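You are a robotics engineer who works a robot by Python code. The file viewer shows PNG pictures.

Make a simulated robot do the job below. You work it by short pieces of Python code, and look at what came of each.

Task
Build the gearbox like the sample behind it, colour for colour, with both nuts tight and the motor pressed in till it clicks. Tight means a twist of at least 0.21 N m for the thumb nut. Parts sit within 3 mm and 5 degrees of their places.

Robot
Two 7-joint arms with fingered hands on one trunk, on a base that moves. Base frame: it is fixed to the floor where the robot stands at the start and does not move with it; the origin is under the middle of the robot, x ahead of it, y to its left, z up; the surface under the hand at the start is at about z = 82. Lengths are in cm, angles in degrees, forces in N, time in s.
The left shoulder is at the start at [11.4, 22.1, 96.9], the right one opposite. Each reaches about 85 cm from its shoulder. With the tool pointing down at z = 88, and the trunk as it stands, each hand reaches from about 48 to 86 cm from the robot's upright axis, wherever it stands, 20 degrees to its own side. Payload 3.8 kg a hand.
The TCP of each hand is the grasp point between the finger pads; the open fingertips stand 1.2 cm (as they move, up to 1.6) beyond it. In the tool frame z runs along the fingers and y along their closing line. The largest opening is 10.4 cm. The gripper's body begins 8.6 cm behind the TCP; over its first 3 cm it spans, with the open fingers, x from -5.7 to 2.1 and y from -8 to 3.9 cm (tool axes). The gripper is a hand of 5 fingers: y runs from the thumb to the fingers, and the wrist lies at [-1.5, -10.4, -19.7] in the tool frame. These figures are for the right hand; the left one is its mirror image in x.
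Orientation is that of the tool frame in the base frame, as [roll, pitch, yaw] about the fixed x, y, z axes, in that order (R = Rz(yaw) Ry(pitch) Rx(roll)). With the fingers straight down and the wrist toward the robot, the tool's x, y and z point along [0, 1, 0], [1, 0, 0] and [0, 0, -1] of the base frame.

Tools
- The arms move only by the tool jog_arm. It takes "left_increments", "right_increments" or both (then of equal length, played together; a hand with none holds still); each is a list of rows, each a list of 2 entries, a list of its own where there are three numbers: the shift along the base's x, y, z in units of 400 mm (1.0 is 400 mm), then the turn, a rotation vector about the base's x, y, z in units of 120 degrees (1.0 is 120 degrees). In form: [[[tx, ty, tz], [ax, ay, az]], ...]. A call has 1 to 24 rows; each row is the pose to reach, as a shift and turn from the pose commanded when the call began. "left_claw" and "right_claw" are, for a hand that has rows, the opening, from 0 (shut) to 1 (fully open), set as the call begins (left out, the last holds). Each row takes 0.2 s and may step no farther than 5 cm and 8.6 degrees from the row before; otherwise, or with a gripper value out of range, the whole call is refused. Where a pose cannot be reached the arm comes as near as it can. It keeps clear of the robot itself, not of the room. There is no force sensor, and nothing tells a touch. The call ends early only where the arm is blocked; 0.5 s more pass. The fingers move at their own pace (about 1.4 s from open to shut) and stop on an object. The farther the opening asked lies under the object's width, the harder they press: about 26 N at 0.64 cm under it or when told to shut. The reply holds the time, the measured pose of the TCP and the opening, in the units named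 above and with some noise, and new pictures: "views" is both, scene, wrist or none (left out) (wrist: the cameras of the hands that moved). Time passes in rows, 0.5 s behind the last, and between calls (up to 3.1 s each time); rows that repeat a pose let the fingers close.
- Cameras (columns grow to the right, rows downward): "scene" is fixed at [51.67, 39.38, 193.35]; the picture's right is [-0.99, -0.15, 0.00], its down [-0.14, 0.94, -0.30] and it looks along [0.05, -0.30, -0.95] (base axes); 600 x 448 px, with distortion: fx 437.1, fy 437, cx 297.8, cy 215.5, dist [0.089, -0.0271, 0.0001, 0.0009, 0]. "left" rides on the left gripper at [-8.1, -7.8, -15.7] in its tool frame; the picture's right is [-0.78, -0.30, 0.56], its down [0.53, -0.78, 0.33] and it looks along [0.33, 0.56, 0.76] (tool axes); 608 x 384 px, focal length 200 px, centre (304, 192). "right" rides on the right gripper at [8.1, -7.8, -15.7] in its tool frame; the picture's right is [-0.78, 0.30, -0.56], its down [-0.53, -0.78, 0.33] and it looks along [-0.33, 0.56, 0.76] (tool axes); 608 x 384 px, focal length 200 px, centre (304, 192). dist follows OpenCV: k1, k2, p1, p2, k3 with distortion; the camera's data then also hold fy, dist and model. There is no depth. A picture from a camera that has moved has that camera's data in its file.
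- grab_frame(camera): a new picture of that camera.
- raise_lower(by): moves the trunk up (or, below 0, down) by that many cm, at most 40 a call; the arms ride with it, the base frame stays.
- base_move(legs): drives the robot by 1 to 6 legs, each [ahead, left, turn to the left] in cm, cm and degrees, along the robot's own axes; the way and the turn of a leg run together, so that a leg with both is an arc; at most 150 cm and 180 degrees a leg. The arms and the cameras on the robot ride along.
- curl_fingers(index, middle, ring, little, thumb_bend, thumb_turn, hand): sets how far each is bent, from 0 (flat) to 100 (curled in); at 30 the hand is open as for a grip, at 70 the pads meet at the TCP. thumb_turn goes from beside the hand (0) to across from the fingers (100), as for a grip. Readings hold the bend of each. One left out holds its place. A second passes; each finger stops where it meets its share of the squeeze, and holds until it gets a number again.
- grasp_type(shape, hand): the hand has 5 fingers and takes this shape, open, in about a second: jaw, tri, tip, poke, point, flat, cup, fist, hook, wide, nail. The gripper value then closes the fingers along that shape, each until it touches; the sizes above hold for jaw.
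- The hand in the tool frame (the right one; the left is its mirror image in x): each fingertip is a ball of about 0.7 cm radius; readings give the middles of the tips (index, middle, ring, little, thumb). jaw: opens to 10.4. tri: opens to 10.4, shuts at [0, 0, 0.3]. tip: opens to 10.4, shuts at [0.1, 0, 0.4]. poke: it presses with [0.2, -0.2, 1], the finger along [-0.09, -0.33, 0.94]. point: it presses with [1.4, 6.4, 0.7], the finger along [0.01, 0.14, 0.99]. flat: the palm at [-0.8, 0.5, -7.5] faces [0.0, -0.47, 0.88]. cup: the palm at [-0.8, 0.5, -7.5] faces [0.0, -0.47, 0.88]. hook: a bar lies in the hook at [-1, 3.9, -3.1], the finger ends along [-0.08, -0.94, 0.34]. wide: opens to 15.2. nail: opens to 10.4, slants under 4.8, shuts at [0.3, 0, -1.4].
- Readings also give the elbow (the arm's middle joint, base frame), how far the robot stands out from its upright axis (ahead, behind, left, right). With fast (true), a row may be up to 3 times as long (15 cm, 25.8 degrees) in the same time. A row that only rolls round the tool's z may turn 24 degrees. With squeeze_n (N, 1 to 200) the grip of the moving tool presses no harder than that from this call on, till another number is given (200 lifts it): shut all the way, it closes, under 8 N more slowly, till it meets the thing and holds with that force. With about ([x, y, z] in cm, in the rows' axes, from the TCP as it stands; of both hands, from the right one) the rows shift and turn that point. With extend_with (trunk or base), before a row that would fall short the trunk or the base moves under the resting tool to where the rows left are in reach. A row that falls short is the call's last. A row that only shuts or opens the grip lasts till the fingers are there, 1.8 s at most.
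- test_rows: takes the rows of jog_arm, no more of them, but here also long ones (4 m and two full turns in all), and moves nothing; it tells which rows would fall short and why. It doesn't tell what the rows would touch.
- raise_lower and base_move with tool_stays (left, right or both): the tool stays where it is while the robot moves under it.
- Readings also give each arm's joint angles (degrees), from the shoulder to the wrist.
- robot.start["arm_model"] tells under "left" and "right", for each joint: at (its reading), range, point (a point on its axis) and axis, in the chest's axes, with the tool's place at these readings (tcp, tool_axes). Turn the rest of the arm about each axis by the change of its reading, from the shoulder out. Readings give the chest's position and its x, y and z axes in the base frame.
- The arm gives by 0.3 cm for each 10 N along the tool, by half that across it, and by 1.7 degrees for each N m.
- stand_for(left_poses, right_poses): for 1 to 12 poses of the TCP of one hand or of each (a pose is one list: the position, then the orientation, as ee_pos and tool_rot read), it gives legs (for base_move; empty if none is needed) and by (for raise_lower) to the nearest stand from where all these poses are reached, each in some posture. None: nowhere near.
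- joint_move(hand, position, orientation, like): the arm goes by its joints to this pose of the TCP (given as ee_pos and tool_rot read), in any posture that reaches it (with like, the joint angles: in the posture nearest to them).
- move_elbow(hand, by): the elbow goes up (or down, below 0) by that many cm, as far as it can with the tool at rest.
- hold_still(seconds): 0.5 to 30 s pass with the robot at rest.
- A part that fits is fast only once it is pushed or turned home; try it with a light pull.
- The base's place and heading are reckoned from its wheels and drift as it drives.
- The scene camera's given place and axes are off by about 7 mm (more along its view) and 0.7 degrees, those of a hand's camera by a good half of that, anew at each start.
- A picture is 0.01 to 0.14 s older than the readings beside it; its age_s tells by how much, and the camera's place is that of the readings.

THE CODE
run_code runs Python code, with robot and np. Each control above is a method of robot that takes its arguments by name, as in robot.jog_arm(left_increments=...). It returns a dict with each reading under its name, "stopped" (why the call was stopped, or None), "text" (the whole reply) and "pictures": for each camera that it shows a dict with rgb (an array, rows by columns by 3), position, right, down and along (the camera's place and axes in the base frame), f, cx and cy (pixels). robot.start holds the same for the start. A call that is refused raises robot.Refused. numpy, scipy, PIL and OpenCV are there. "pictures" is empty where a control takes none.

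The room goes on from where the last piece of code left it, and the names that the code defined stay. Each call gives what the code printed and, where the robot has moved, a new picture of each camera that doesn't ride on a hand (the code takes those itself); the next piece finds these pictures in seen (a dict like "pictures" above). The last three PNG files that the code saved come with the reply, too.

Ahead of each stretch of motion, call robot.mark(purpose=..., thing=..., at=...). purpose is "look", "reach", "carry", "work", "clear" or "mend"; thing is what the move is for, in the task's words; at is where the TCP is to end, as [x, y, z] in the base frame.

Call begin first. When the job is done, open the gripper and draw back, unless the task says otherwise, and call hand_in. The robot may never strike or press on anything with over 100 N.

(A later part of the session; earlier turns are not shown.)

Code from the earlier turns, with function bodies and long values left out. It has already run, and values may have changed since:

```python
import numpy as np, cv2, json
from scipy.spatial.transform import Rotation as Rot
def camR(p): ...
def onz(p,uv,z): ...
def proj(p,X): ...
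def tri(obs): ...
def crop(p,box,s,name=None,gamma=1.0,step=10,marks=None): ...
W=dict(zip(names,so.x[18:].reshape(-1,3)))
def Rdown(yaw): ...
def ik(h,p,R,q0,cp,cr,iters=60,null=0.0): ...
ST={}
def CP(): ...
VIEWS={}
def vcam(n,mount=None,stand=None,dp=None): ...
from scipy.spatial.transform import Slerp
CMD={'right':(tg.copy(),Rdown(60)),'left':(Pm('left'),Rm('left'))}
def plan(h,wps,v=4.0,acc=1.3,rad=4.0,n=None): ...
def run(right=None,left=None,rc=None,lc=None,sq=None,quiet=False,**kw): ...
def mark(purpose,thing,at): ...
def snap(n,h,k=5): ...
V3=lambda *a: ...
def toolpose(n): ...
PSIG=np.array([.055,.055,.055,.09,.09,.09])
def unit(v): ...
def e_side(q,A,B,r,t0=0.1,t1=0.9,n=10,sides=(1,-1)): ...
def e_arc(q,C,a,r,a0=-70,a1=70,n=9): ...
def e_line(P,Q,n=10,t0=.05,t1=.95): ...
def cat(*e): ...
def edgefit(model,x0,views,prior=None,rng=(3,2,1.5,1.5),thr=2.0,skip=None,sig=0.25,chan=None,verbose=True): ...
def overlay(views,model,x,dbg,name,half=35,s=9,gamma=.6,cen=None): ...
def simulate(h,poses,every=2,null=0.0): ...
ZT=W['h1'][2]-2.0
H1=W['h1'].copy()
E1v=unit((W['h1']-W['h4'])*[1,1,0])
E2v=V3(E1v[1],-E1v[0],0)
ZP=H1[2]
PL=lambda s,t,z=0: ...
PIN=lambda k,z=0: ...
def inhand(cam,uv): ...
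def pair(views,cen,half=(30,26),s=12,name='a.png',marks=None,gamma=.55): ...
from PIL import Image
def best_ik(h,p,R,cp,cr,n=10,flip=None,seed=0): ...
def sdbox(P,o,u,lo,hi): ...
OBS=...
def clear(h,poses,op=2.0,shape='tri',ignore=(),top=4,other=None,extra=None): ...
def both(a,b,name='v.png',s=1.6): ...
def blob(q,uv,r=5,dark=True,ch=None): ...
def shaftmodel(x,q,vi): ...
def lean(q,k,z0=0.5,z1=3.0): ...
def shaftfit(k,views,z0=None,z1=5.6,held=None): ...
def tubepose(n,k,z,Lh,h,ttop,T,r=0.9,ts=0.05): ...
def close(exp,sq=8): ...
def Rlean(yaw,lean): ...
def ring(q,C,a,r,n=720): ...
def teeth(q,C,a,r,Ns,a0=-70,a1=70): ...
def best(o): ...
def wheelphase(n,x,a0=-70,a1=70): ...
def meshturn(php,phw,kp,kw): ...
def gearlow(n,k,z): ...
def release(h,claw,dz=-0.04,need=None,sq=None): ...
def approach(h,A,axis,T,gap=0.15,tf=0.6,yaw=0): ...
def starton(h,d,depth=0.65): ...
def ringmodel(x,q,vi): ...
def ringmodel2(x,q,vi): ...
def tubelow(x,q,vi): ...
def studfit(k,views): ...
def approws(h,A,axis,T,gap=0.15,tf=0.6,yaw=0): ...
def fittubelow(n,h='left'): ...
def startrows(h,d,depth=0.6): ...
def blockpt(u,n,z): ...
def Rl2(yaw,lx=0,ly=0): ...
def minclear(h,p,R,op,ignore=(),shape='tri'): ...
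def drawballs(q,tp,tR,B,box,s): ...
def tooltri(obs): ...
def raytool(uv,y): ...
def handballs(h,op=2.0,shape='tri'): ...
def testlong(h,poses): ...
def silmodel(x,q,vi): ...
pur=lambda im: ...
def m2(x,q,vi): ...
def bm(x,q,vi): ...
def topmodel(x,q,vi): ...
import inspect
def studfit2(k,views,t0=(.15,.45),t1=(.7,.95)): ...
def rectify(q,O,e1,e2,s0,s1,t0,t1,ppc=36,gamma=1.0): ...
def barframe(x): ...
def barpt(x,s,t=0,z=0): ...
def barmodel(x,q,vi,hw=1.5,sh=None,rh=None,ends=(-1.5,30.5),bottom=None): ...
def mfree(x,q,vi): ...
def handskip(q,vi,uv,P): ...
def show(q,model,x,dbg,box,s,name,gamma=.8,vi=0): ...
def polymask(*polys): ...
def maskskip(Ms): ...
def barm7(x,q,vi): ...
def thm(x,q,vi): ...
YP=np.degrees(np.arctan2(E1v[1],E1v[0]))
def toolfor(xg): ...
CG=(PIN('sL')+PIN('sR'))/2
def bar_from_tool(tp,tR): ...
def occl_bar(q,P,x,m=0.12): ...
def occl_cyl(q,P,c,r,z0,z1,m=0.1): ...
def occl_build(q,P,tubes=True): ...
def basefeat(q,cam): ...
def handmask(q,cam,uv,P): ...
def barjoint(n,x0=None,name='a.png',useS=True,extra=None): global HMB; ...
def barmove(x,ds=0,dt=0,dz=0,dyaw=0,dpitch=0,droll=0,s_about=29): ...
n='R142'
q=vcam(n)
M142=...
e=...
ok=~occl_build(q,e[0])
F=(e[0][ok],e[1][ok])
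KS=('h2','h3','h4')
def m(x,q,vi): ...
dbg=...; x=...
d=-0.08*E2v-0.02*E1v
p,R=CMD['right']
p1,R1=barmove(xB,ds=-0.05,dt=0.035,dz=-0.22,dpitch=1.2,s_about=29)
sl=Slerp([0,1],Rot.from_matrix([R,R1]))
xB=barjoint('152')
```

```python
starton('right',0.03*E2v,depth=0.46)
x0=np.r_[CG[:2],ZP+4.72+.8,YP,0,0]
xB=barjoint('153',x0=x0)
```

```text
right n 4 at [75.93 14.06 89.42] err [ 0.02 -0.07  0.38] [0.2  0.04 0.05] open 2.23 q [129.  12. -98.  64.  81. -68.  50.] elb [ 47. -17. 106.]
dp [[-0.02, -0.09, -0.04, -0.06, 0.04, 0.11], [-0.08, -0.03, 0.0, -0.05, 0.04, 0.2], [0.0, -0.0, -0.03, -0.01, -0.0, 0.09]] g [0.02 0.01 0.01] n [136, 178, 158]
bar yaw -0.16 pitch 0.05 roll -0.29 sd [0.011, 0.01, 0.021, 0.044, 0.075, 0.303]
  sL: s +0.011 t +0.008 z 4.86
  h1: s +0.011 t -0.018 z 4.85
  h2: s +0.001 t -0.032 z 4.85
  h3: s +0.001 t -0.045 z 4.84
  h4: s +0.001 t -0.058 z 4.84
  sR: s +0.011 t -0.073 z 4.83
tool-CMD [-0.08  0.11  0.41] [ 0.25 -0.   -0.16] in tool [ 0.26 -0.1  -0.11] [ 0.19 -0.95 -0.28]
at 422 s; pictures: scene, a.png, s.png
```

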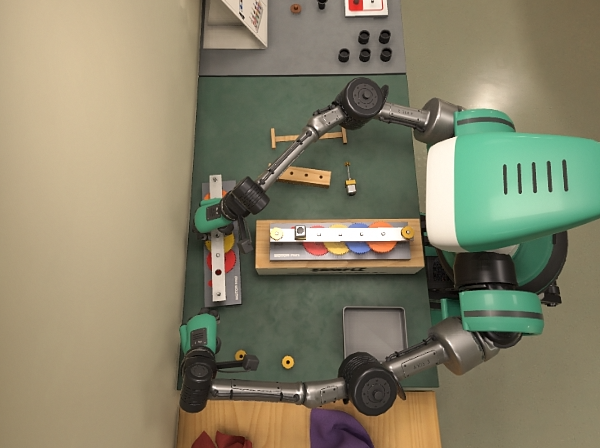

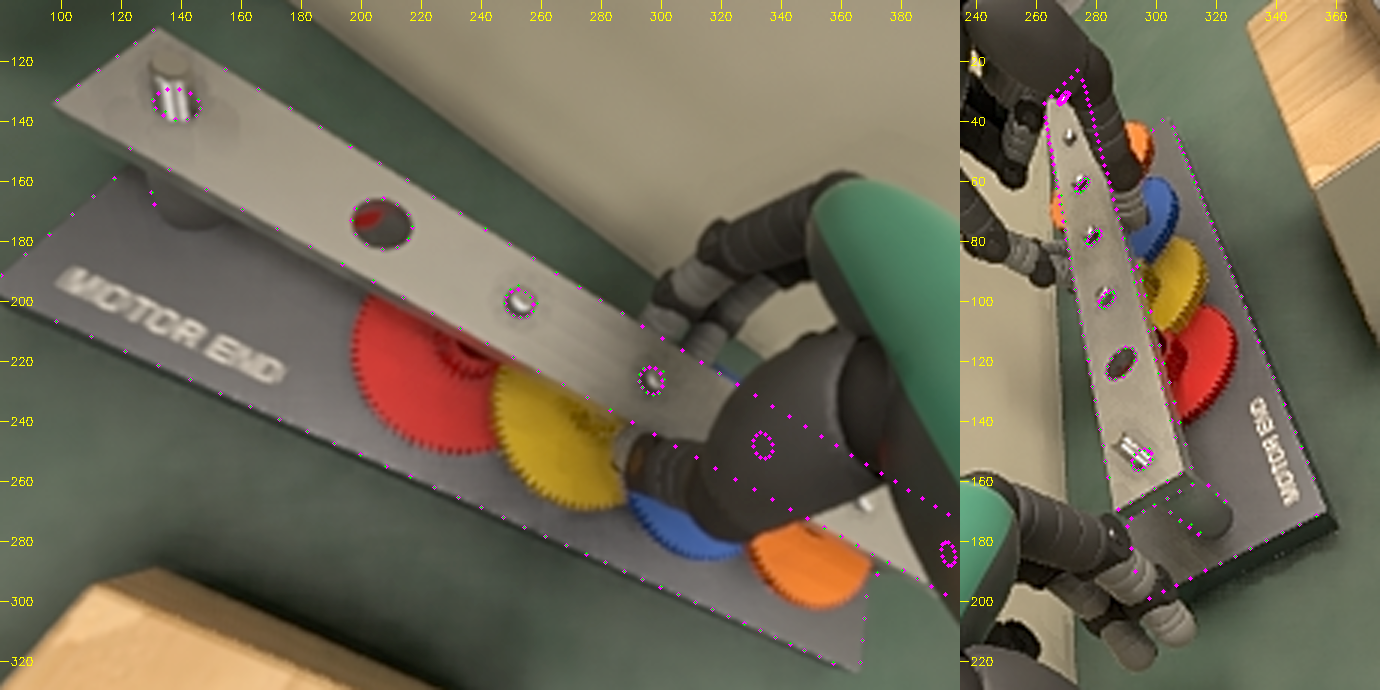

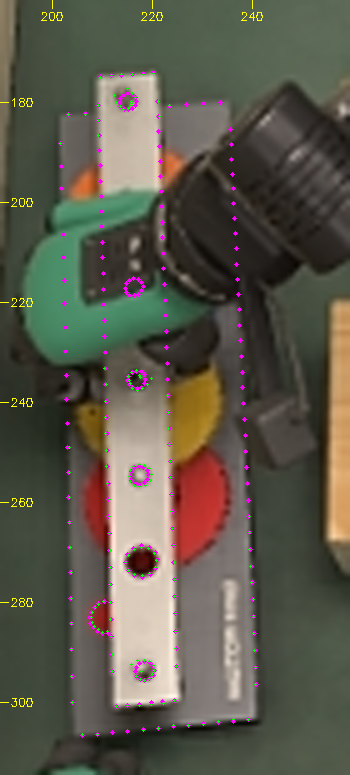

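```python
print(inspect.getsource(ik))
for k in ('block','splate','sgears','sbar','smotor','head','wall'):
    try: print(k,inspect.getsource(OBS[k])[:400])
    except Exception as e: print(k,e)
cp,cr=CP(); print(cp)
def armclear(pts,r=(5.0,5.0,3.2,4.5)):
    segs=[(pts[1],pts[3],5.0),(pts[3],pts[3]+.35*(pts[5]-pts[3]),4.8),(pts[3],pts[5],2.8),(pts[5],pts[5],4.8)]
    o={}
    for a,b,rr in segs:
        P=a+np.linspace(0,1,15)[:,None]*(b-a)
        for k in ('block','sbar','smotor','wall','head'):
            d=(OBS[k](P)-rr).min(); o[k]=min(o.get(k,99),round(float(d),1))
    return o
for yaw in (-45,-30,-15,0):
    for lx in (0,-10,10,-20,20):
        o=best_ik('left',PIN('sR',8.0),Rlean(yaw,lx),cp,cr,n=6)
        if o: print(yaw,lx,round(o[0]),np.round(o[1]),'elb',np.round(o[2][3]),'wr',np.round(o[2][5]),armclear(o[2]))
```

```text
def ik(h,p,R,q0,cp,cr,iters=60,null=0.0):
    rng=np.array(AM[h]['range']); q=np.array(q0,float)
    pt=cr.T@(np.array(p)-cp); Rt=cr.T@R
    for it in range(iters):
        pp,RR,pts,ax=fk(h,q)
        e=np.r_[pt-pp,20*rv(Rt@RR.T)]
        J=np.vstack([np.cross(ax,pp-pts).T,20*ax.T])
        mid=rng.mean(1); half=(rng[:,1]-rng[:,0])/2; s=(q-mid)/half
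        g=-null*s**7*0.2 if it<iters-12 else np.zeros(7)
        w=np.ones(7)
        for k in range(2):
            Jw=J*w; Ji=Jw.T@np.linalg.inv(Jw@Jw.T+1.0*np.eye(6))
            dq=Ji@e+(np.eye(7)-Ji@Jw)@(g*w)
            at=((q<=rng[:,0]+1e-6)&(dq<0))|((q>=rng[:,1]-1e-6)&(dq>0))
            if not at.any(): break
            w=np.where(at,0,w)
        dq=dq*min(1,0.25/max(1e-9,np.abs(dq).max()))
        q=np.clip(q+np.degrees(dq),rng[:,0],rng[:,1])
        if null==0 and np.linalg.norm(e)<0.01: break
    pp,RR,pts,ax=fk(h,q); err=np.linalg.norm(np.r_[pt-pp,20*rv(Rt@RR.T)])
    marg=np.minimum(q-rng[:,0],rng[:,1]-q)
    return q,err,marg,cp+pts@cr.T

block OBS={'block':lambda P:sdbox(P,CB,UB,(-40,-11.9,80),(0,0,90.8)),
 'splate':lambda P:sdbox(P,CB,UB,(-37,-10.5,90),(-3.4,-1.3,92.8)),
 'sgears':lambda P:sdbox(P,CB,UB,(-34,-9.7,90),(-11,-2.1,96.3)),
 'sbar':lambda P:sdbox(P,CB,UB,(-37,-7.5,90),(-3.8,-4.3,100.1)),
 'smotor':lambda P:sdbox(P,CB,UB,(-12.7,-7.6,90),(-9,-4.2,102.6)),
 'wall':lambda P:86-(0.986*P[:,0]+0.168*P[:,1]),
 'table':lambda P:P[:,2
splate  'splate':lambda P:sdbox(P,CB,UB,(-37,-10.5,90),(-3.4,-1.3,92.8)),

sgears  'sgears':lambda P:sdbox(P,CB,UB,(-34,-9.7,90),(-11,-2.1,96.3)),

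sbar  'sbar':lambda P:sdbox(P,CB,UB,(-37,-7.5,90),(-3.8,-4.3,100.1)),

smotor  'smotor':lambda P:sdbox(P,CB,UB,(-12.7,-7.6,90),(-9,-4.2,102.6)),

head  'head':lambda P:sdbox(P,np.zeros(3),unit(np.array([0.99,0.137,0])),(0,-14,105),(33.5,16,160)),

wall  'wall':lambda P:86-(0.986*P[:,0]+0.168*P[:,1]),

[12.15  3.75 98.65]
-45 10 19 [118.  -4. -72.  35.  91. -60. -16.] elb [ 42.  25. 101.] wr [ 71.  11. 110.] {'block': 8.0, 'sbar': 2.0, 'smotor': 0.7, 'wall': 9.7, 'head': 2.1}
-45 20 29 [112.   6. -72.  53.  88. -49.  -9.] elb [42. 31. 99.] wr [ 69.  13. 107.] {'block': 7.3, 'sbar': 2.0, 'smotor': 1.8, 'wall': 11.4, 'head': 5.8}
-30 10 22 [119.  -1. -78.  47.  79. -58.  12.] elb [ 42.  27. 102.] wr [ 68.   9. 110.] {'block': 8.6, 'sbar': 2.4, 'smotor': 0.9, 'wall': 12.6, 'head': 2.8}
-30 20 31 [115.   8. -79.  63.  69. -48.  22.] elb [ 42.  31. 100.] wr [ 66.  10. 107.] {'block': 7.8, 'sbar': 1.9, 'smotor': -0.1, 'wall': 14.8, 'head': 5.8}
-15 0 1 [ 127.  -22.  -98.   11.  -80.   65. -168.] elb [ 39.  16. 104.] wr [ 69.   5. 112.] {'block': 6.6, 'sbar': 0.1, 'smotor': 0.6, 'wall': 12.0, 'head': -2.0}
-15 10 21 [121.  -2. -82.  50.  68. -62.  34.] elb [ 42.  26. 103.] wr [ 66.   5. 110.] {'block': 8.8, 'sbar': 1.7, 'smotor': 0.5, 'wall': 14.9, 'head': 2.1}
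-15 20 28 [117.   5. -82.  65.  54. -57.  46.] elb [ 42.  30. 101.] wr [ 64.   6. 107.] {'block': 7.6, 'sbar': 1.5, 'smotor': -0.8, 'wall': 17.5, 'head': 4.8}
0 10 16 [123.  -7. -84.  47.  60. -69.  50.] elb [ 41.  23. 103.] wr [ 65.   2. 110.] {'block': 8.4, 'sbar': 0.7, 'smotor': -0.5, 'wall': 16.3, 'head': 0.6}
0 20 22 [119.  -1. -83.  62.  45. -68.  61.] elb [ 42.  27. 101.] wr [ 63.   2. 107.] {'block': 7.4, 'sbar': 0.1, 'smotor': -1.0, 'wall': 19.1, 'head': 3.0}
at 422 s; pictures: none, as the robot has not moved
```

```python
def sweep(h,P,yaws,q0=None,op=4.5,shape='tri',Rf=Rdown):
    q=np.array(ST[h+'_joint angles']) if q0 is None else q0
    for y in yaws:
        R=Rf(y); q,err,m,pts=ik(h,P,R,q,cp,cr,iters=50,null=0.1)
        print(h[0],y,'err %.1f m %.0f'%(err,m.min()),np.round(q).astype(int).tolist(),'elb',np.round(pts[3]).astype(int).tolist(),armclear(pts),'hand %.1f %s'%minclear(h,P,R,op,ignore=('sL','sR','tubeS','table','h1','h2','h3','h4'),shape=shape))
sweep('right',PIN('sR',7.6),[10,0,-15,-30,-45,-60,-75]); sweep('right',PIN('sR',7.6),[20,35,50,65,75,85,95])
sweep('left',PIN('sL',7.6),[-60,-45,-30,-15,0,15,30,45,60,75]); sweep('left',PIN('sL',7.6),[-70,-80,-90,-100])
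```

```text
r 10 err 0.0 m 40 [130, 29, -97, 70, 81, -70, 42] elb [46, -25, 106] {'block': 18.2, 'sbar': 16.0, 'smotor': 16.3, 'wall': 13.5, 'head': 4.9} hand 2.4 wall
r 0 err 0.0 m 39 [131, 26, -97, 69, 77, -74, 53] elb [46, -24, 106] {'block': 18.1, 'sbar': 14.5, 'smotor': 14.8, 'wall': 13.6, 'head': 4.9} hand 2.3 wall
r -15 err 0.0 m 33 [131, 22, -98, 66, 73, -82, 67] elb [46, -22, 106] {'block': 17.2, 'sbar': 12.5, 'smotor': 13.1, 'wall': 13.2, 'head': 4.7} hand 2.4 wall
r -30 err 0.0 m 26 [131, 16, -100, 59, 72, -89, 79] elb [47, -19, 107] {'block': 16.4, 'sbar': 11.1, 'smotor': 12.1, 'wall': 12.0, 'head': 4.0} hand 2.8 wall
r -45 err 0.0 m 18 [131, 8, -101, 48, 72, -97, 88] elb [47, -15, 106] {'block': 16.2, 'sbar': 10.6, 'smotor': 12.1, 'wall': 10.3, 'head': 2.2} hand 3.4 wall
r -60 err 0.0 m 13 [128, -3, -103, 28, 72, -102, 92] elb [46, -9, 105] {'block': 14.8, 'sbar': 10.9, 'smotor': 10.5, 'wall': 8.1, 'head': -0.8} hand 0.4 wall
r -75 err 1.6 m 0 [125, -17, -104, 2, 71, -106, 92] elb [43, -3, 103] {'block': 9.8, 'sbar': 7.0, 'smotor': 6.0, 'wall': 7.7, 'head': -1.0} hand -2.2 wall
r 20 err 0.0 m 41 [129, 30, -94, 69, 85, -67, 29] elb [46, -26, 105] {'block': 18.2, 'sbar': 17.5, 'smotor': 18.0, 'wall': 13.0, 'head': 4.9} hand 2.3 wall
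r 35 err 0.0 m 45 [125, 31, -89, 65, 92, -66, 8] elb [46, -26, 104] {'block': 18.2, 'sbar': 19.9, 'smotor': 20.5, 'wall': 11.8, 'head': 4.9} hand 2.4 wall
r 50 err 0.0 m 46 [122, 29, -83, 57, 100, -69, -13] elb [47, -25, 103] {'block': 18.1, 'sbar': 22.2, 'smotor': 23.1, 'wall': 10.0, 'head': 4.9} hand 1.8 wall
r 65 err 0.0 m 39 [120, 23, -78, 45, 106, -76, -35] elb [47, -23, 102] {'block': 17.9, 'sbar': 21.9, 'smotor': 25.4, 'wall': 7.7, 'head': 4.9} hand 1.4 wall
r 75 err 0.0 m 30 [120, 17, -75, 32, 109, -83, -50] elb [48, -19, 102] {'block': 17.4, 'sbar': 21.0, 'smotor': 23.6, 'wall': 6.0, 'head': 4.8} hand 1.4 wall
r 85 err 0.6 m 2 [123, 3, -73, 4, 109, -92, -71] elb [47, -13, 104] {'block': 15.7, 'sbar': 18.0, 'smotor': 19.1, 'wall': 5.0, 'head': 1.3} hand 1.6 wall
r 95 err 2.1 m 2 [123, 3, -72, 4, 109, -97, -79] elb [47, -13, 104] {'block': 15.7, 'sbar': 18.0, 'smotor': 19.1, 'wall': 5.0, 'head': 1.3} hand 1.9 wall
l -60 err 0.0 m 30 [115, 30, -67, 51, 103, -85, -44] elb [37, 42, 100] {'block': 12.9, 'sbar': 16.7, 'smotor': 21.2, 'wall': 7.4, 'head': 6.3} hand 3.6 wall
l -45 err 0.0 m 37 [115, 35, -69, 63, 98, -78, -25] elb [36, 44, 100] {'block': 13.2, 'sbar': 17.1, 'smotor': 20.0, 'wall': 10.0, 'head': 6.3} hand 3.6 wall
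l -30 err 0.0 m 42 [116, 39, -72, 72, 90, -73, -5] elb [35, 45, 100] {'block': 13.3, 'sbar': 17.0, 'smotor': 17.6, 'wall': 12.3, 'head': 6.3} hand 3.9 wall
l -15 err 0.0 m 42 [118, 40, -76, 78, 81, -73, 15] elb [34, 46, 101] {'block': 13.3, 'sbar': 14.9, 'smotor': 15.2, 'wall': 14.1, 'head': 6.3} hand 4.6 wall
l 0 err 0.0 m 39 [120, 39, -79, 81, 73, -76, 34] elb [34, 46, 101] {'block': 13.3, 'sbar': 12.8, 'smotor': 12.7, 'wall': 15.2, 'head': 6.3} hand 4.5 wall
l 15 err 0.0 m 33 [122, 37, -82, 81, 67, -82, 51] elb [35, 44, 102] {'block': 13.3, 'sbar': 10.7, 'smotor': 10.5, 'wall': 15.7, 'head': 6.3} hand 4.5 wall
l 30 err 0.0 m 26 [124, 33, -85, 79, 64, -89, 66] elb [36, 43, 103] {'block': 13.2, 'sbar': 9.0, 'smotor': 8.9, 'wall': 15.5, 'head': 6.3} hand 4.5 wall
l 45 err 0.0 m 19 [126, 28, -88, 74, 63, -96, 79] elb [37, 41, 104] {'block': 13.0, 'sbar': 7.9, 'smotor': 8.1, 'wall': 14.6, 'head': 6.3} hand 4.8 wall
l 60 err 0.0 m 12 [128, 22, -92, 67, 65, -103, 91] elb [39, 38, 105] {'block': 12.7, 'sbar': 7.6, 'smotor': 8.5, 'wall': 13.0, 'head': 6.3} hand 5.4 wall
l 75 err 0.0 m 7 [129, 15, -96, 56, 69, -108, 100] elb [40, 34, 106] {'block': 12.2, 'sbar': 8.2, 'smotor': 8.1, 'wall': 10.9, 'head': 5.9} hand 3.4 wall
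l -70 err 0.0 m 24 [116, 24, -66, 40, 106, -91, -58] elb [39, 39, 101] {'block': 12.6, 'sbar': 16.0, 'smotor': 19.6, 'wall': 5.6, 'head': 6.3} hand 3.9 wall
l -80 err 0.0 m 16 [120, 14, -67, 20, 106, -99, -75] elb [40, 35, 103] {'block': 11.8, 'sbar': 14.4, 'smotor': 16.5, 'wall': 3.8, 'head': 6.2} hand 3.6 wall
l -90 err 1.3 m 11 [120, 14, -66, 20, 106, -104, -82] elb [40, 34, 103] {'block': 11.8, 'sbar': 14.4, 'smotor': 16.3, 'wall': 3.7, 'head': 6.2} hand 1.8 wall
l -100 err 2.6 m 6 [120, 13, -64, 20, 104, -109, -90] elb [40, 34, 103] {'block': 11.7, 'sbar': 14.2, 'smotor': 15.9, 'wall': 3.8, 'head': 6.2} hand 0.1 wall
at 422 s; pictures: none, as the robot has not moved
```

```python
qL=vcam('L153')
a=crop(qL,(370,258,420,308),9,None,.7); b=crop(qL,(545,250,608,313),450/63,None,.7)
q=vcam('R143'); c=crop(q,(430,45,475,90),10,None,.7)
Image.fromarray(np.hstack([a[:450],b[:450],c[:450]])).save('a.png')
NA=V3(65.1,41.34,83.35); NBp=V3(53.85,40.94,83.35)
res=[]
for n,V in VIEWS.items():
    if V['cam']=='S': continue
    q=vcam(n)
    for nm,P in (('A',NA),('B',NBp),('S',W['Snut'])):
        d=(P-q['position'])@q['along']
        if d<3: continue
        uv=proj(q,P)
        if 10<uv[0]<598 and 10<uv[1]<374 and not inhand(V['cam'],uv[None])[0]:
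            v=unit(q['position']-P); res.append((nm,round(float(np.degrees(np.arcsin(v[2])))),round(float(d),1),n))
for nm in 'ABS': print(sorted([r_ for r_ in res if r_[0]==nm],key=lambda r_:(abs(r_[1])//10,r_[2]))[:8])
```

```text
[('A', 13, 58.8, 'R144'), ('A', 16, 61.7, 'R143'), ('A', 16, 61.9, 'R145'), ('A', 10, 70.8, 'R103'), ('A', 10, 70.9, 'R102'), ('A', 12, 72.8, 'R104'), ('A', 24, 42.9, 'R11'), ('A', 22, 45.5, 'R15')]
[('B', 13, 56.2, 'R144'), ('B', 16, 59.2, 'R143'), ('B', 16, 59.3, 'R145'), ('B', 11, 66.2, 'R103'), ('B', 11, 66.3, 'R102'), ('B', 12, 68.1, 'R104'), ('B', 29, 42.5, 'R34'), ('B', 26, 47.2, 'R35')]
[('S', 0, 28.6, 'R144'), ('S', 4, 31.5, 'R143'), ('S', 5, 31.6, 'R145'), ('S', 0, 41.9, 'R103'), ('S', 0, 42.0, 'R102'), ('S', 1, 43.8, 'R104'), ('S', 19, 19.1, 'R35'), ('S', 15, 24.7, 'R38')]
at 422 s; pictures: a.png
```

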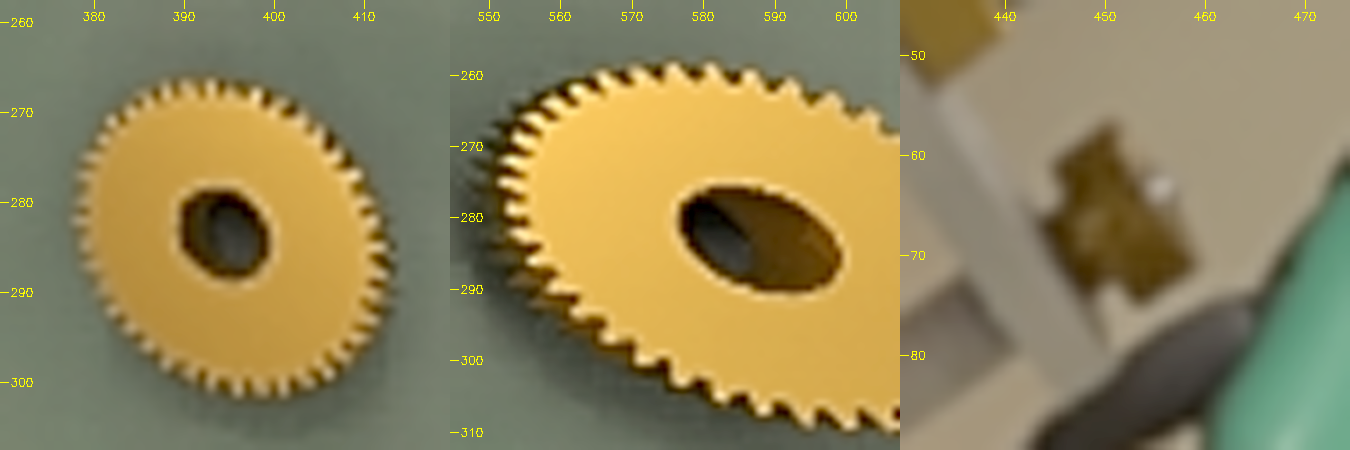

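```python
Sn=W['Snut'].copy(); us=unit(V3(*(W['Snut']-W['Ss3'])[:2],0))
ims=[]
for n in ('R144','R143','R145'):
    q=vcam(n); ims.append(rectify(q,V3(Sn[0],Sn[1],92.8),us,V3(0,0,1),-11,3,-0.5,11,42,gamma=.7))
Image.fromarray(np.hstack(ims)).save('a.png')
```

```text
at 422 s; pictures: a.png
```

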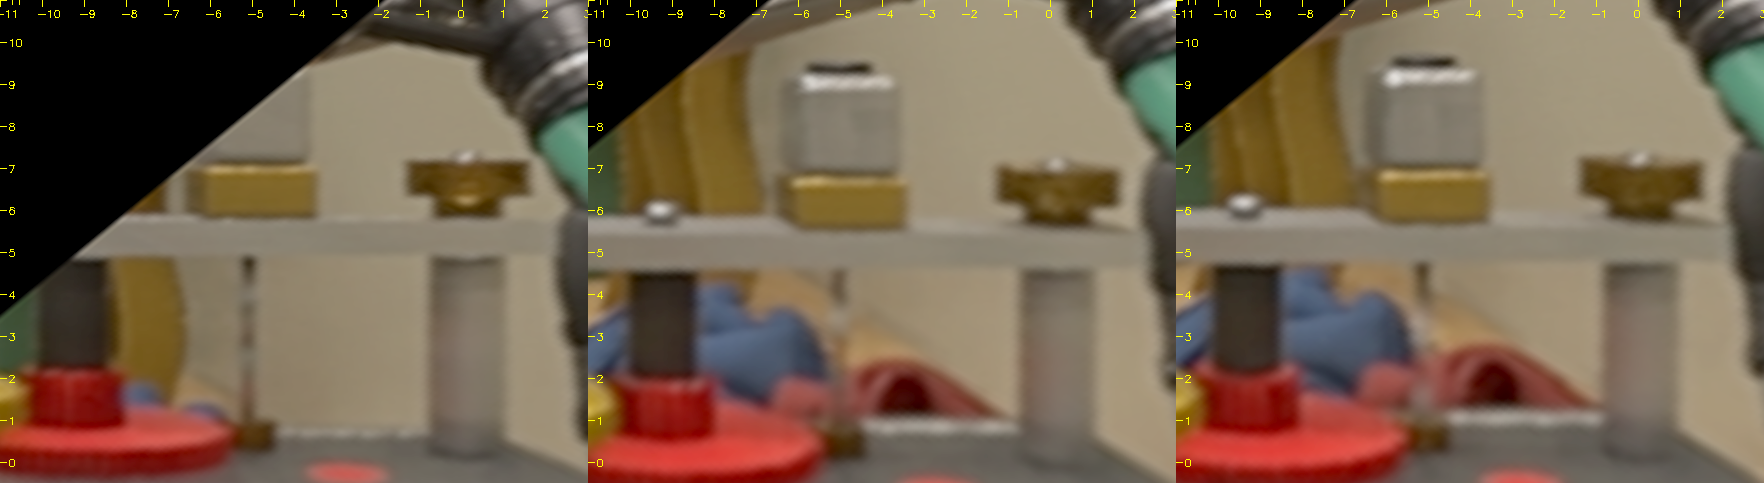

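```python
ZB=ZP+5.65
NH=1.3
uv=blob(qL,(394.5,283.5),8); NA=onz(qL,uv,ZT+NH); print(NA)
uvb=blob(qL,(587.5,283.5),14); NBp=onz(qL,uvb,ZT+NH); print(NBp)
OBS['bar']=lambda P:sdbox(P,V3(*H1[:2],0),E1v,(-21.1,-1.5,ZP+4.72),(10.95,1.5,ZB))
p,R=CMD['right']
mark('clear','bar',V3(78,3.5,94.5))
release('right',0.44,dz=0.3)
p,R=CMD['right']
pr=plan('right',[(p+[0,0,4.6],R),(V3(78,3.5,94.8),Rdown(35))],v=3.5,rad=3)
RL30=Rdown(-30)
pl=plan('left',[(V3(NA[0],NA[1],87.8),RL30),(V3(NA[0],NA[1],86.0),RL30)],v=3.5,rad=2,n=len(pr))
clear('right',pr[1:],4.5,other=pl[1:]); clear('left',pl,4.5)
mark('reach','thumb nut',V3(NA[0],NA[1],83.2))
run(right=pr,left=pl,lc=0.46)
snap('L154','left',6); qL=vcam('L154'); snap('R154','right',6); qR=vcam('R154')
both(qR,qL,s=1.8)
```

```text
[65.16 41.44 83.21]
[53.76 41.05 83.21]
right n 1 at [75.97 14.08 89.45] err [ 0.06 -0.05  0.11] [ 0.17  0.14 -0.05] open 2.75 q [129.  11. -98.  63.  81. -68.  50.] elb [ 47. -16. 106.]
wait 4.52
  clear right bar 1.5 @0 [0.0, -3.0, 0.3]; h2 2.2 @0 [0.0, -3.0, 0.3]; wall 3.1 @6 [-4.7, 2.6, -8.9]; h3 3.5 @0 [-0.9, 3.0, 0.4]
  clear left nutA 1.9 @7 [-0.0, -3.0, 0.3]; bar 2.0 @0 [-0.9, 4.2, -1.8]; sL 2.9 @0 [-1.0, 4.5, -3.3]; tubeS 3.0 @0 [-0.8, 4.1, -1.0]
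right n 8 at [77.98  3.5  94.89] err [-0.02  0.    0.09] [ 0.08  0.06 -0.3 ] open 4.58 q [129.  27. -90.  63.  94. -68.  12.] elb [ 46. -24. 106.]
left n 8 at [65.11 41.59 86.18] err [-0.05  0.15  0.18] [-0.1  -0.17 -0.  ] open 4.36 q [104.  62. -65.  85.  95. -72. -16.] elb [26. 53. 96.]
at 425 s; pictures: scene, v.png
```

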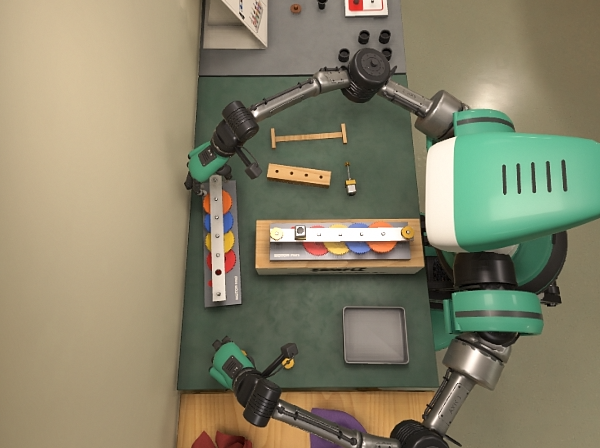

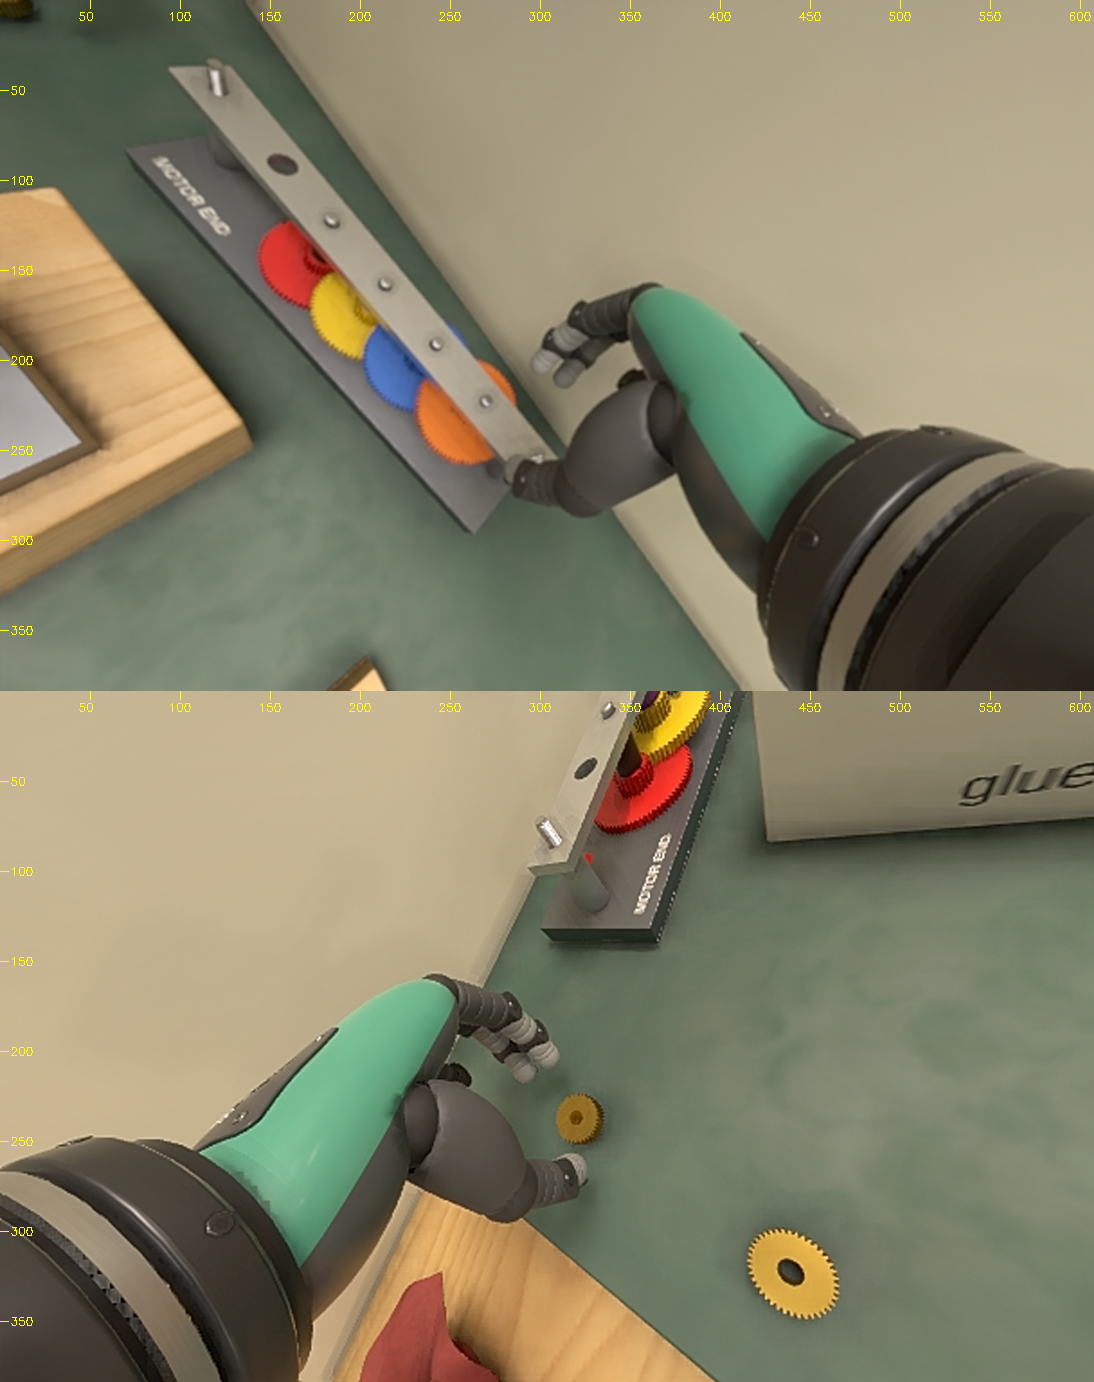

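```python
def nutmodel(x,q,vi,rw=1.47,ri=0.44,low=True):
    # x: top centre, tilt x, tilt y
    T=np.array(x[:3]); a=unit([x[3],x[4],1])
    e=[e_arc(q,T,a,rw,0,345,24),e_arc(q,T,a,ri,0,330,12)]
    if low: e.append(e_arc(q,T-a*.8,a,rw,-60,60,9))
    return cat(*e)
uA=blob(qL,proj(qL,NA),5); uB=blob(qL,proj(qL,NBp),9); q153=vcam('L153')
print(tri([(qL,uA),(q153,uv)]),tri([(qL,uB),(q153,uvb)]), onz(qL,uA,ZT+NH), onz(qL,uB,ZT+NH))
def mm(x,q,vi): return nutmodel(np.r_[x[:3],0,0],q,vi,x[3],x[4],low=False)
xn,sd,dbg=edgefit(mm,np.r_[onz(qL,uB,ZT+NH),1.47,.44],[qL],prior=lambda x:(x[2]-ZT-NH)/.02,thr=1.5)
xa,sd,dbg=edgefit(mm,np.r_[onz(qL,uA,ZT+NH),1.47,.44],[qL],prior=lambda x:(x[2]-ZT-NH)/.02,thr=1.5,rng=(1.5,1,1))
overlay([qL],mm,xa,dbg,'a.png',half=22,s=14)
tp,tR=toolpose('L154'); print(tp-CMD['left'][0])
```

```text
(array([65.14, 41.43, 83.32]), [array([-0. ,  0.1]), array([-0. , -0.1])]) (array([53.82, 41.03, 83.32]), [array([-0. ,  0.5]), array([-0.5, -0.4])]) [65.21 41.45 83.21] [53.82 41.02 83.21]
fit [53.824, 41.024, 83.208, 1.43, 0.429] sd [0.005, 0.006, 0.02, 0.006, 0.005] n [36] med 0.18 px
fit [65.215, 41.455, 83.208, 1.375, 0.423] sd [0.014, 0.009, 0.02, 0.008, 0.009] n [36] med 0.08 px
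[0.05 0.11 0.21]
at 425 s; pictures: a.png
```

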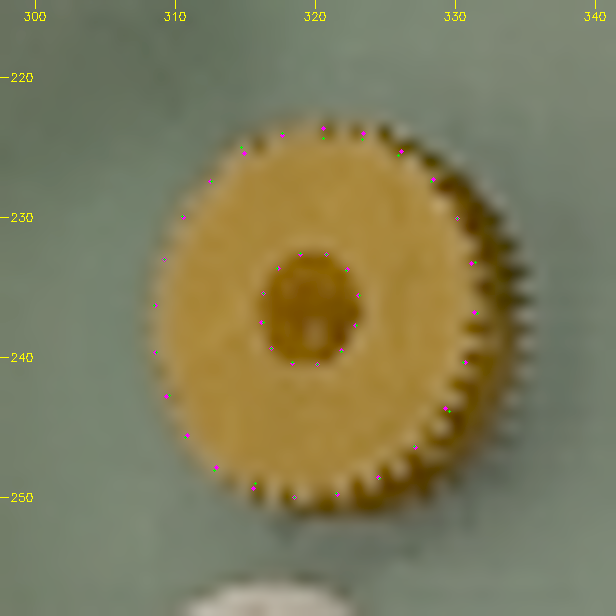

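```python
g=V3(65.17,41.44,83.13)+RL30@V3(0,0.1,0)-V3(0.03,0.1,0)
run(left=[(g+[0,0,d],RL30) for d in (2.3,1.3,0.5,0.12,0)])
run(left=[(g,RL30)]*3,lc=0,sq=12)
print(ST['left_fingertips'])
```

```text
left n 5 at [65.19 41.23 83.33] err [-0.04 -0.06  0.2 ] [-0.1  -0.17 -0.1 ] open 4.36 q [100.  63. -66.  86.  94. -68. -17.] elb [25. 53. 95.]
left n 3 at [65.2  41.22 83.34] err [-0.03 -0.07  0.21] [-0.1  -0.17 -0.1 ] open 2.21 q [100.  62. -66.  86.  94. -68. -17.] elb [25. 53. 95.]
[[-0.9, 1.71, 0.46], [0.78, 1.83, 0.3], [2.51, -0.65, -6.12], [3.66, -0.77, -6.7], [0.0, -1.84, 0.33]]
at 428 s; pictures: scene
```

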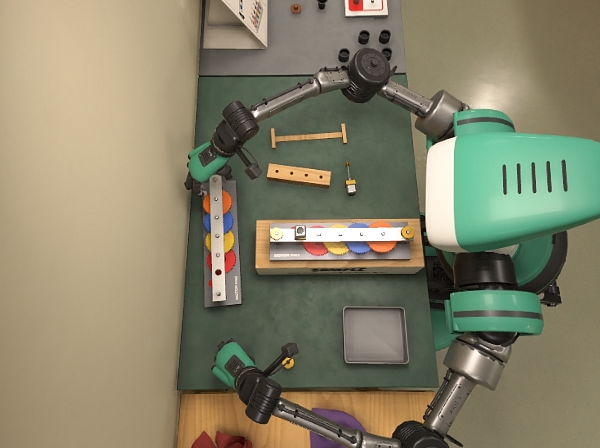

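```python
snap('L155','left',6); qL=vcam('L155'); tp,tR=toolpose('L155')
u=blob(qL,proj(qL,V3(65.16,41.44,83.3)),6); X=onz(qL,u,83.3); NT=tR.T@(X-tp); print(u,X,NT,tp-CMD['left'][0])
pair([qL],X,half=(32,32),s=10,name='a.png',gamma=.7)
RELAY=PL(-2.4,0,5.65)
p,R=CMD['left']
tgt=RELAY+[0,0,1.35]-R@NT-V3(-0.03,0.08,0.12); print(tgt)
wps=[(p+[0,0,4],R),(V3(69,33,95),R),(tgt+[0,0,4.2],R),(tgt+[0,0,0.8],R)]
pre=[(p+[0,0,d],R) for d in (0.3,0.9)]
sv=CMD['left']; CMD['left']=pre[-1]; pl=pre+plan('left',wps,v=3.8,acc=1.1,rad=4); CMD['left']=sv
nutballs=np.array([[1.0*np.cos(a),1.0*np.sin(a),0.6,0.7] for a in np.arange(0,6.28,.8)])
clear('left',pl[3:],2.3,ignore=('nutA',),top=6,extra=nutballs,other=[CMD['right']]); simulate('left',pl,every=4)
```

```text
[302.87 231.28] [65.3  41.24 83.3 ] [ 0.03  0.11 -0.  ] [-0.03 -0.02  0.17]
[74.99 17.02 90.79]
  clear left h2 0.6 @11 [-0.8, 1.8, 0.4]; bar 0.7 @11 [1.0, 0.0, 0.6]; h1 0.8 @11 [0.8, -0.6, 0.6]; sL 2.7 @5 [0.7, 0.7, 0.6]; table 2.9 @0 [1.0, 0.0, 0.6]; wall 3.1 @10 [4.7, 2.6, -8.9]
0 [65.23 41.29 83.43] q [101.  62. -66.  86.  94. -69. -17.] err 0.0 m 46 elb [25. 53. 95.] wr [ 57.  48. 103.] cam [54. 38. 99.]
4 [65.78 40.07 88.27] q [106.  59. -65.  83.  94. -75. -14.] err 0.0 m 40 elb [27. 52. 97.] wr [ 57.  47. 108.] cam [ 55.  37. 104.]
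8 [70.59 28.76 95.  ] q [116.  39. -67.  73.  88. -79.  -3.] err 0.0 m 36 elb [ 35.  46. 100.] wr [ 62.  35. 115.] cam [ 60.  26. 111.]
12 [74.94 17.15 93.61] q [118.  21. -71.  62.  83. -75.   3.] err 0.0 m 40 elb [ 39.  38. 101.] wr [ 67.  24. 113.] cam [ 64.  14. 109.]
14 [74.99 17.02 91.59] q [116.  22. -71.  64.  82. -73.   4.] err 0.0 m 42 elb [ 39.  38. 100.] wr [ 67.  24. 111.] cam [ 64.  14. 107.]
at 428 s; pictures: a.png
```

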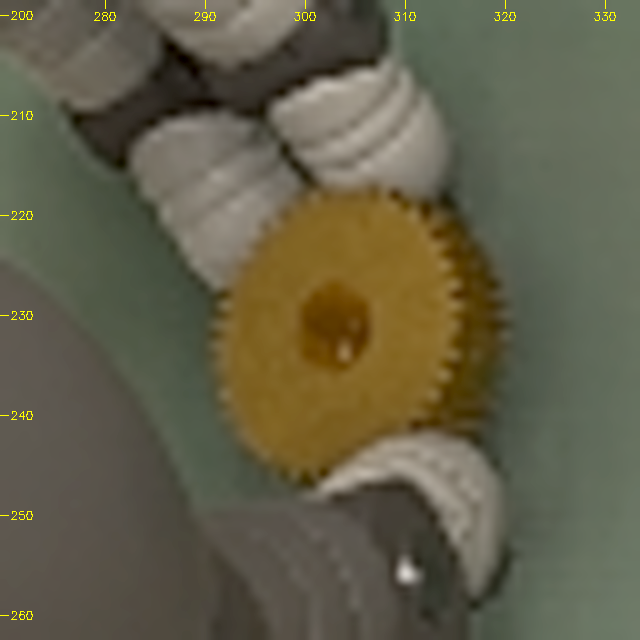

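```python
RELAY=PL(-2.15,0,5.65); RL15=Rdown(-15)
tgt=RELAY+[0,0,1.35]-RL15@NT-V3(-0.03,0.05,0.14); print(tgt)
wps=[(p+[0,0,4],R),(V3(69,33,95),Rdown(-24)),(tgt+[0,0,4.2],RL15),(tgt+[0,0,0.7],RL15)]
sv=CMD['left']; CMD['left']=pre[-1]; pl=pre+plan('left',wps,v=3.8,acc=1.1,rad=4); CMD['left']=sv
clear('left',pl[3:]+[(tgt,RL15)],2.3,ignore=('nutA',),top=9,extra=nutballs,other=[CMD['right']])
mark('carry','thumb nut',tgt)
run(left=pl)
OBS.pop('nutA',None)
snap('L156','left',6); qL=vcam('L156'); snap('R156','right',6); qR=vcam('R156')
tp,tR=toolpose('L156'); X=tp+tR@NT
X,e=tri([(qL,blob(qL,proj(qL,X),6)),(qR,blob(qR,proj(qR,X),5))]); print(X-RELAY,e,tR.T@(X-tp),tp-CMD['left'][0])
pair([qR,qL],X,half=(36,32),s=8,name='a.png',gamma=.7,marks=np.array([X,RELAY]))
```

```text
[74.93 17.27 90.77]
  clear left bar -0.1 @12 [1.0, 0.0, 0.6]; h1 0.2 @12 [0.8, -0.6, 0.6]; h2 0.5 @12 [-0.8, 1.8, 0.4]; other 1.4 @9 [-8.5, -8.5, -16.7]; sL 2.7 @5 [-0.0, 1.0, 0.6]; table 2.9 @0 [1.0, 0.0, 0.6]; wall 3.8 @10 [4.7, 2.6, -8.9]; h3 4.8 @12 [-0.8, 2.6, -0.5]; tubeS 5.1 @5 [-0.0, 1.0, 0.6]
left n 15 at [75.04 17.29 91.49] err [0.11 0.02 0.02] [ 0.24 -0.27 -0.1 ] open 2.01 q [117.  23. -74.  70.  74. -74.  24.] elb [ 39.  39. 101.]
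[ 0.08 -0.04  2.07] [array([-0., -0.]), array([-0.,  0.])] [-0.03  0.1  -0.08] [0.07 0.07 0.09]
at 432 s; pictures: scene, a.png
```

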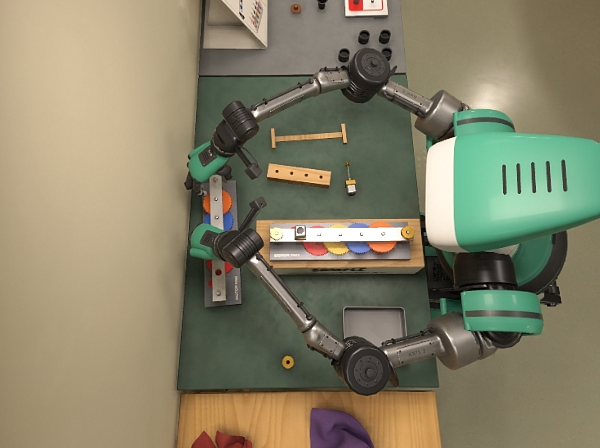

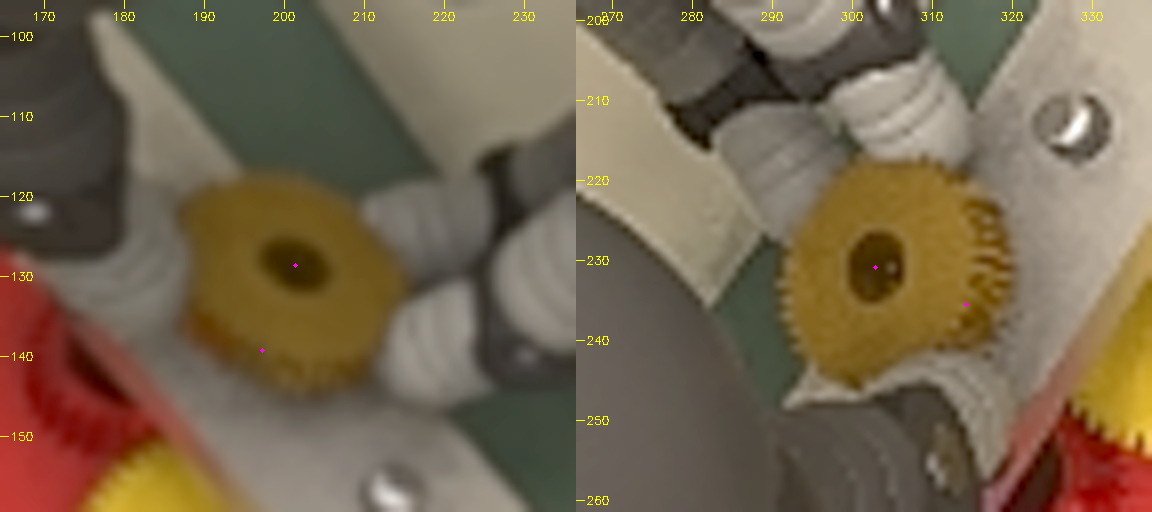

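```python
p,R=CMD['left']
run(left=[(p+[-0.03,0.02,-d],R) for d in (0.35,0.62,0.76)])
release('left',0.43,dz=0.0)
snap('R157','right',6); qR=vcam('R157'); snap('L157','left',6); qL=vcam('L157')
X=RELAY+[0,0,1.33]
X,e=tri([(qL,blob(qL,proj(qL,X),6)),(qR,blob(qR,proj(qR,X),5))]); print(X-RELAY,e); NA=X
pair([qR,qL],X,half=(36,32),s=8,name='a.png',gamma=.7,marks=np.array([X,RELAY]))
p,R=CMD['left']; pR,RR=CMD['right']
NBp=V3(53.82,41.03,83.3); RL0=Rdown(0)
pl=plan('left',[(p+[0,0,4],R),(V3(66,33,96),Rdown(-10)),(NBp+[0,0,6.5],RL0),(NBp+[0,0,2.6],RL0)],v=4,rad=4)
RN=Rdown(28)
pr=[(pR,RR)]*5+plan('right',[(NA+[0,0,3.6],RN),(NA+[0,0,2.2],RN)],v=3,rad=2,n=len(pl)-5)
clear('left',pl[1:],4.4,other=pr[1:],top=6); clear('right',pr,4.5); simulate('left',pl,every=5)
```

```text
left n 3 at [74.69 17.33 90.86] err [-0.21  0.04  0.15] [ 0.26 -0.17 -0.1 ] open 2.01 q [116.  24. -74.  71.  73. -74.  24.] elb [ 39.  39. 101.]
left n 1 at [75.01 17.22 90.74] err [ 0.11 -0.07  0.03] [ 0.26 -0.17 -0.1 ] open 4.46 q [116.  24. -74.  71.  73. -74.  24.] elb [ 39.  39. 101.]
[0.01 0.07 1.28] [array([0.1, 0. ]), array([ 0.1, -0.1])]
  clear left other 1.5 @0 [-8.5, -8.5, -16.7]; nutB 1.8 @12 [-0.8, 2.9, 0.4]; bar 2.5 @0 [-0.8, 2.9, 0.4]; h2 2.5 @0 [-0.8, 2.9, 0.4]; table 2.9 @12 [-0.8, 2.9, 0.4]; h1 2.9 @0 [-0.0, -2.9, 0.3]
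  clear right bar 2.6 @13 [0.8, 3.0, 0.4]; h1 2.9 @13 [0.8, 3.0, 0.4]; wall 3.1 @0 [-4.7, 2.6, -8.9]; h2 3.4 @13 [0.0, -3.0, 0.3]
0 [74.9  17.29 91.33] q [117.  23. -74.  70.  74. -74.  24.] err 0.0 m 41 elb [ 39.  39. 101.] wr [ 65.  21. 111.] cam [ 65.  11. 107.]
5 [68.46 28.65 95.64] q [118.  44. -70.  86.  79. -81.  23.] err 0.0 m 34 elb [ 33.  47. 101.] wr [ 59.  32. 115.] cam [ 59.  22. 111.]
10 [55.2  40.12 90.41] q [111.  79. -67. 117.  82. -78.  29.] err 0.0 m 27 elb [17. 55. 98.] wr [ 45.  42. 110.] cam [ 47.  32. 106.]
13 [53.82 41.03 85.9 ] q [107.  85. -70. 122.  79. -71.  30.] err 0.0 m 22 elb [14. 56. 98.] wr [ 43.  43. 106.] cam [ 46.  33. 102.]
at 434 s; pictures: scene, a.png
```

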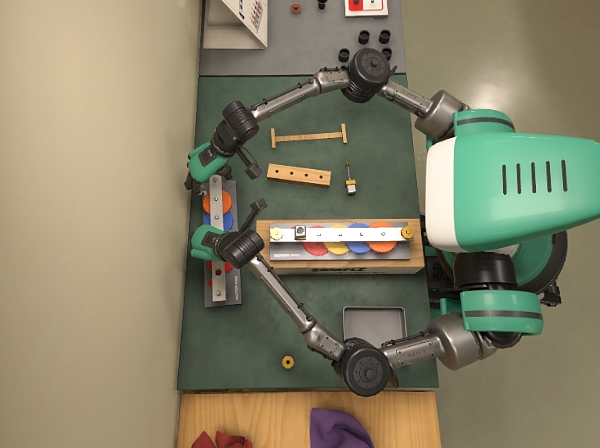

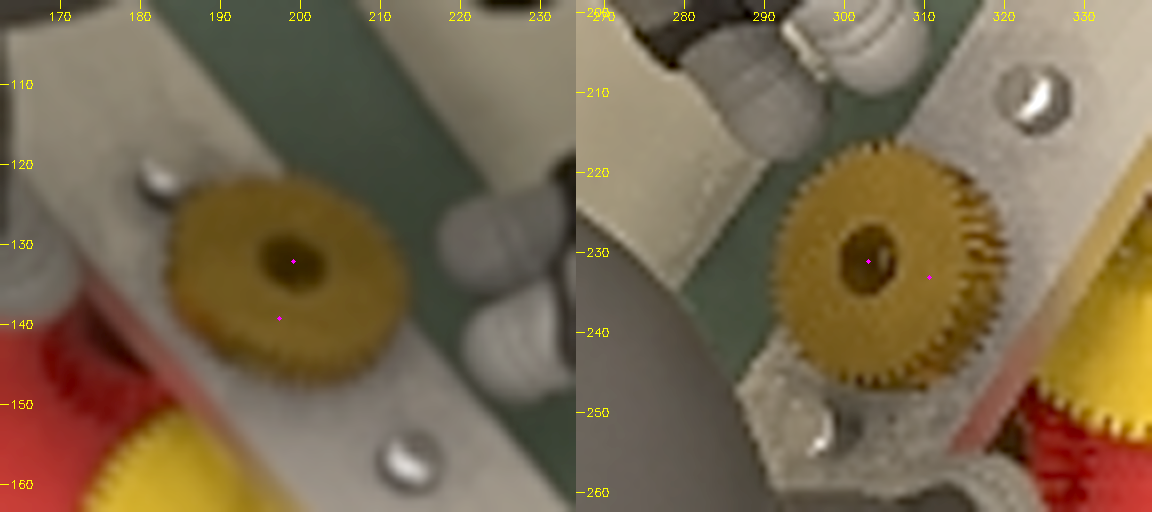

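```python
pl=plan('left',[(p+[0,0,4],R),(V3(66,33,96),RL15),(NBp+[0,0,6.5],RL15),(NBp+[0,0,2.6],RL15)],v=4,rad=4)
pr=[(pR,RR)]*4+plan('right',[(NA+[0,0,3.6],RN),(NA+[0,0,2.2],RN)],v=3,rad=2,n=len(pl)-4)
clear('left',pl[1:],4.4,other=pr[1:],top=3)
mark('reach','thumb nuts',NA)
run(right=pr,left=pl)
snap('R158','right',6); qR=vcam('R158'); snap('L158','left',6); qL=vcam('L158')
XR=onz(qR,blob(qR,proj(qR,NA),5),NA[2]); XL=onz(qL,blob(qL,proj(qL,NBp),5),83.3)
tpR,tRR=toolpose('R158'); tpL,tRL=toolpose('L158'); print(XR-NA,XL-NBp,tpR-CMD['right'][0],tpL-CMD['left'][0])
a=crop(qR,(255,190,335,270),7,None,.7,marks=proj(qR,XR)); b=crop(qL,(273,190,353,270),7,None,.7,marks=proj(qL,XL)); Image.fromarray(np.hstack([a,b])).save('a.png')
```

```text
clear left other 1.5 @0 [-8.5, -8.5, -16.7]; nutB 1.8 @12 [-0.8, 2.9, 0.4]; bar 2.5 @0 [-0.8, 2.9, 0.4]
right n 14 at [75.12 17.42 92.85] err [ 0.1   0.04 -0.19] [ 0.05 -0.09  0.  ] open 4.58 q [130.   7. -94.  55.  87. -67.  31.] elb [ 46. -14. 107.]
left n 14 at [53.69 41.19 85.93] err [-0.13  0.16  0.03] [0.15 0.17 0.  ] open 4.47 q [101.  86. -65. 117.  90. -67.  10.] elb [14. 56. 98.]
[-0.1  -0.29  0.  ] [-0.02 -0.1   0.  ] [ 0.01 -0.07 -0.11] [-0.12  0.11  0.  ]
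at 438 s; pictures: scene, a.png
```

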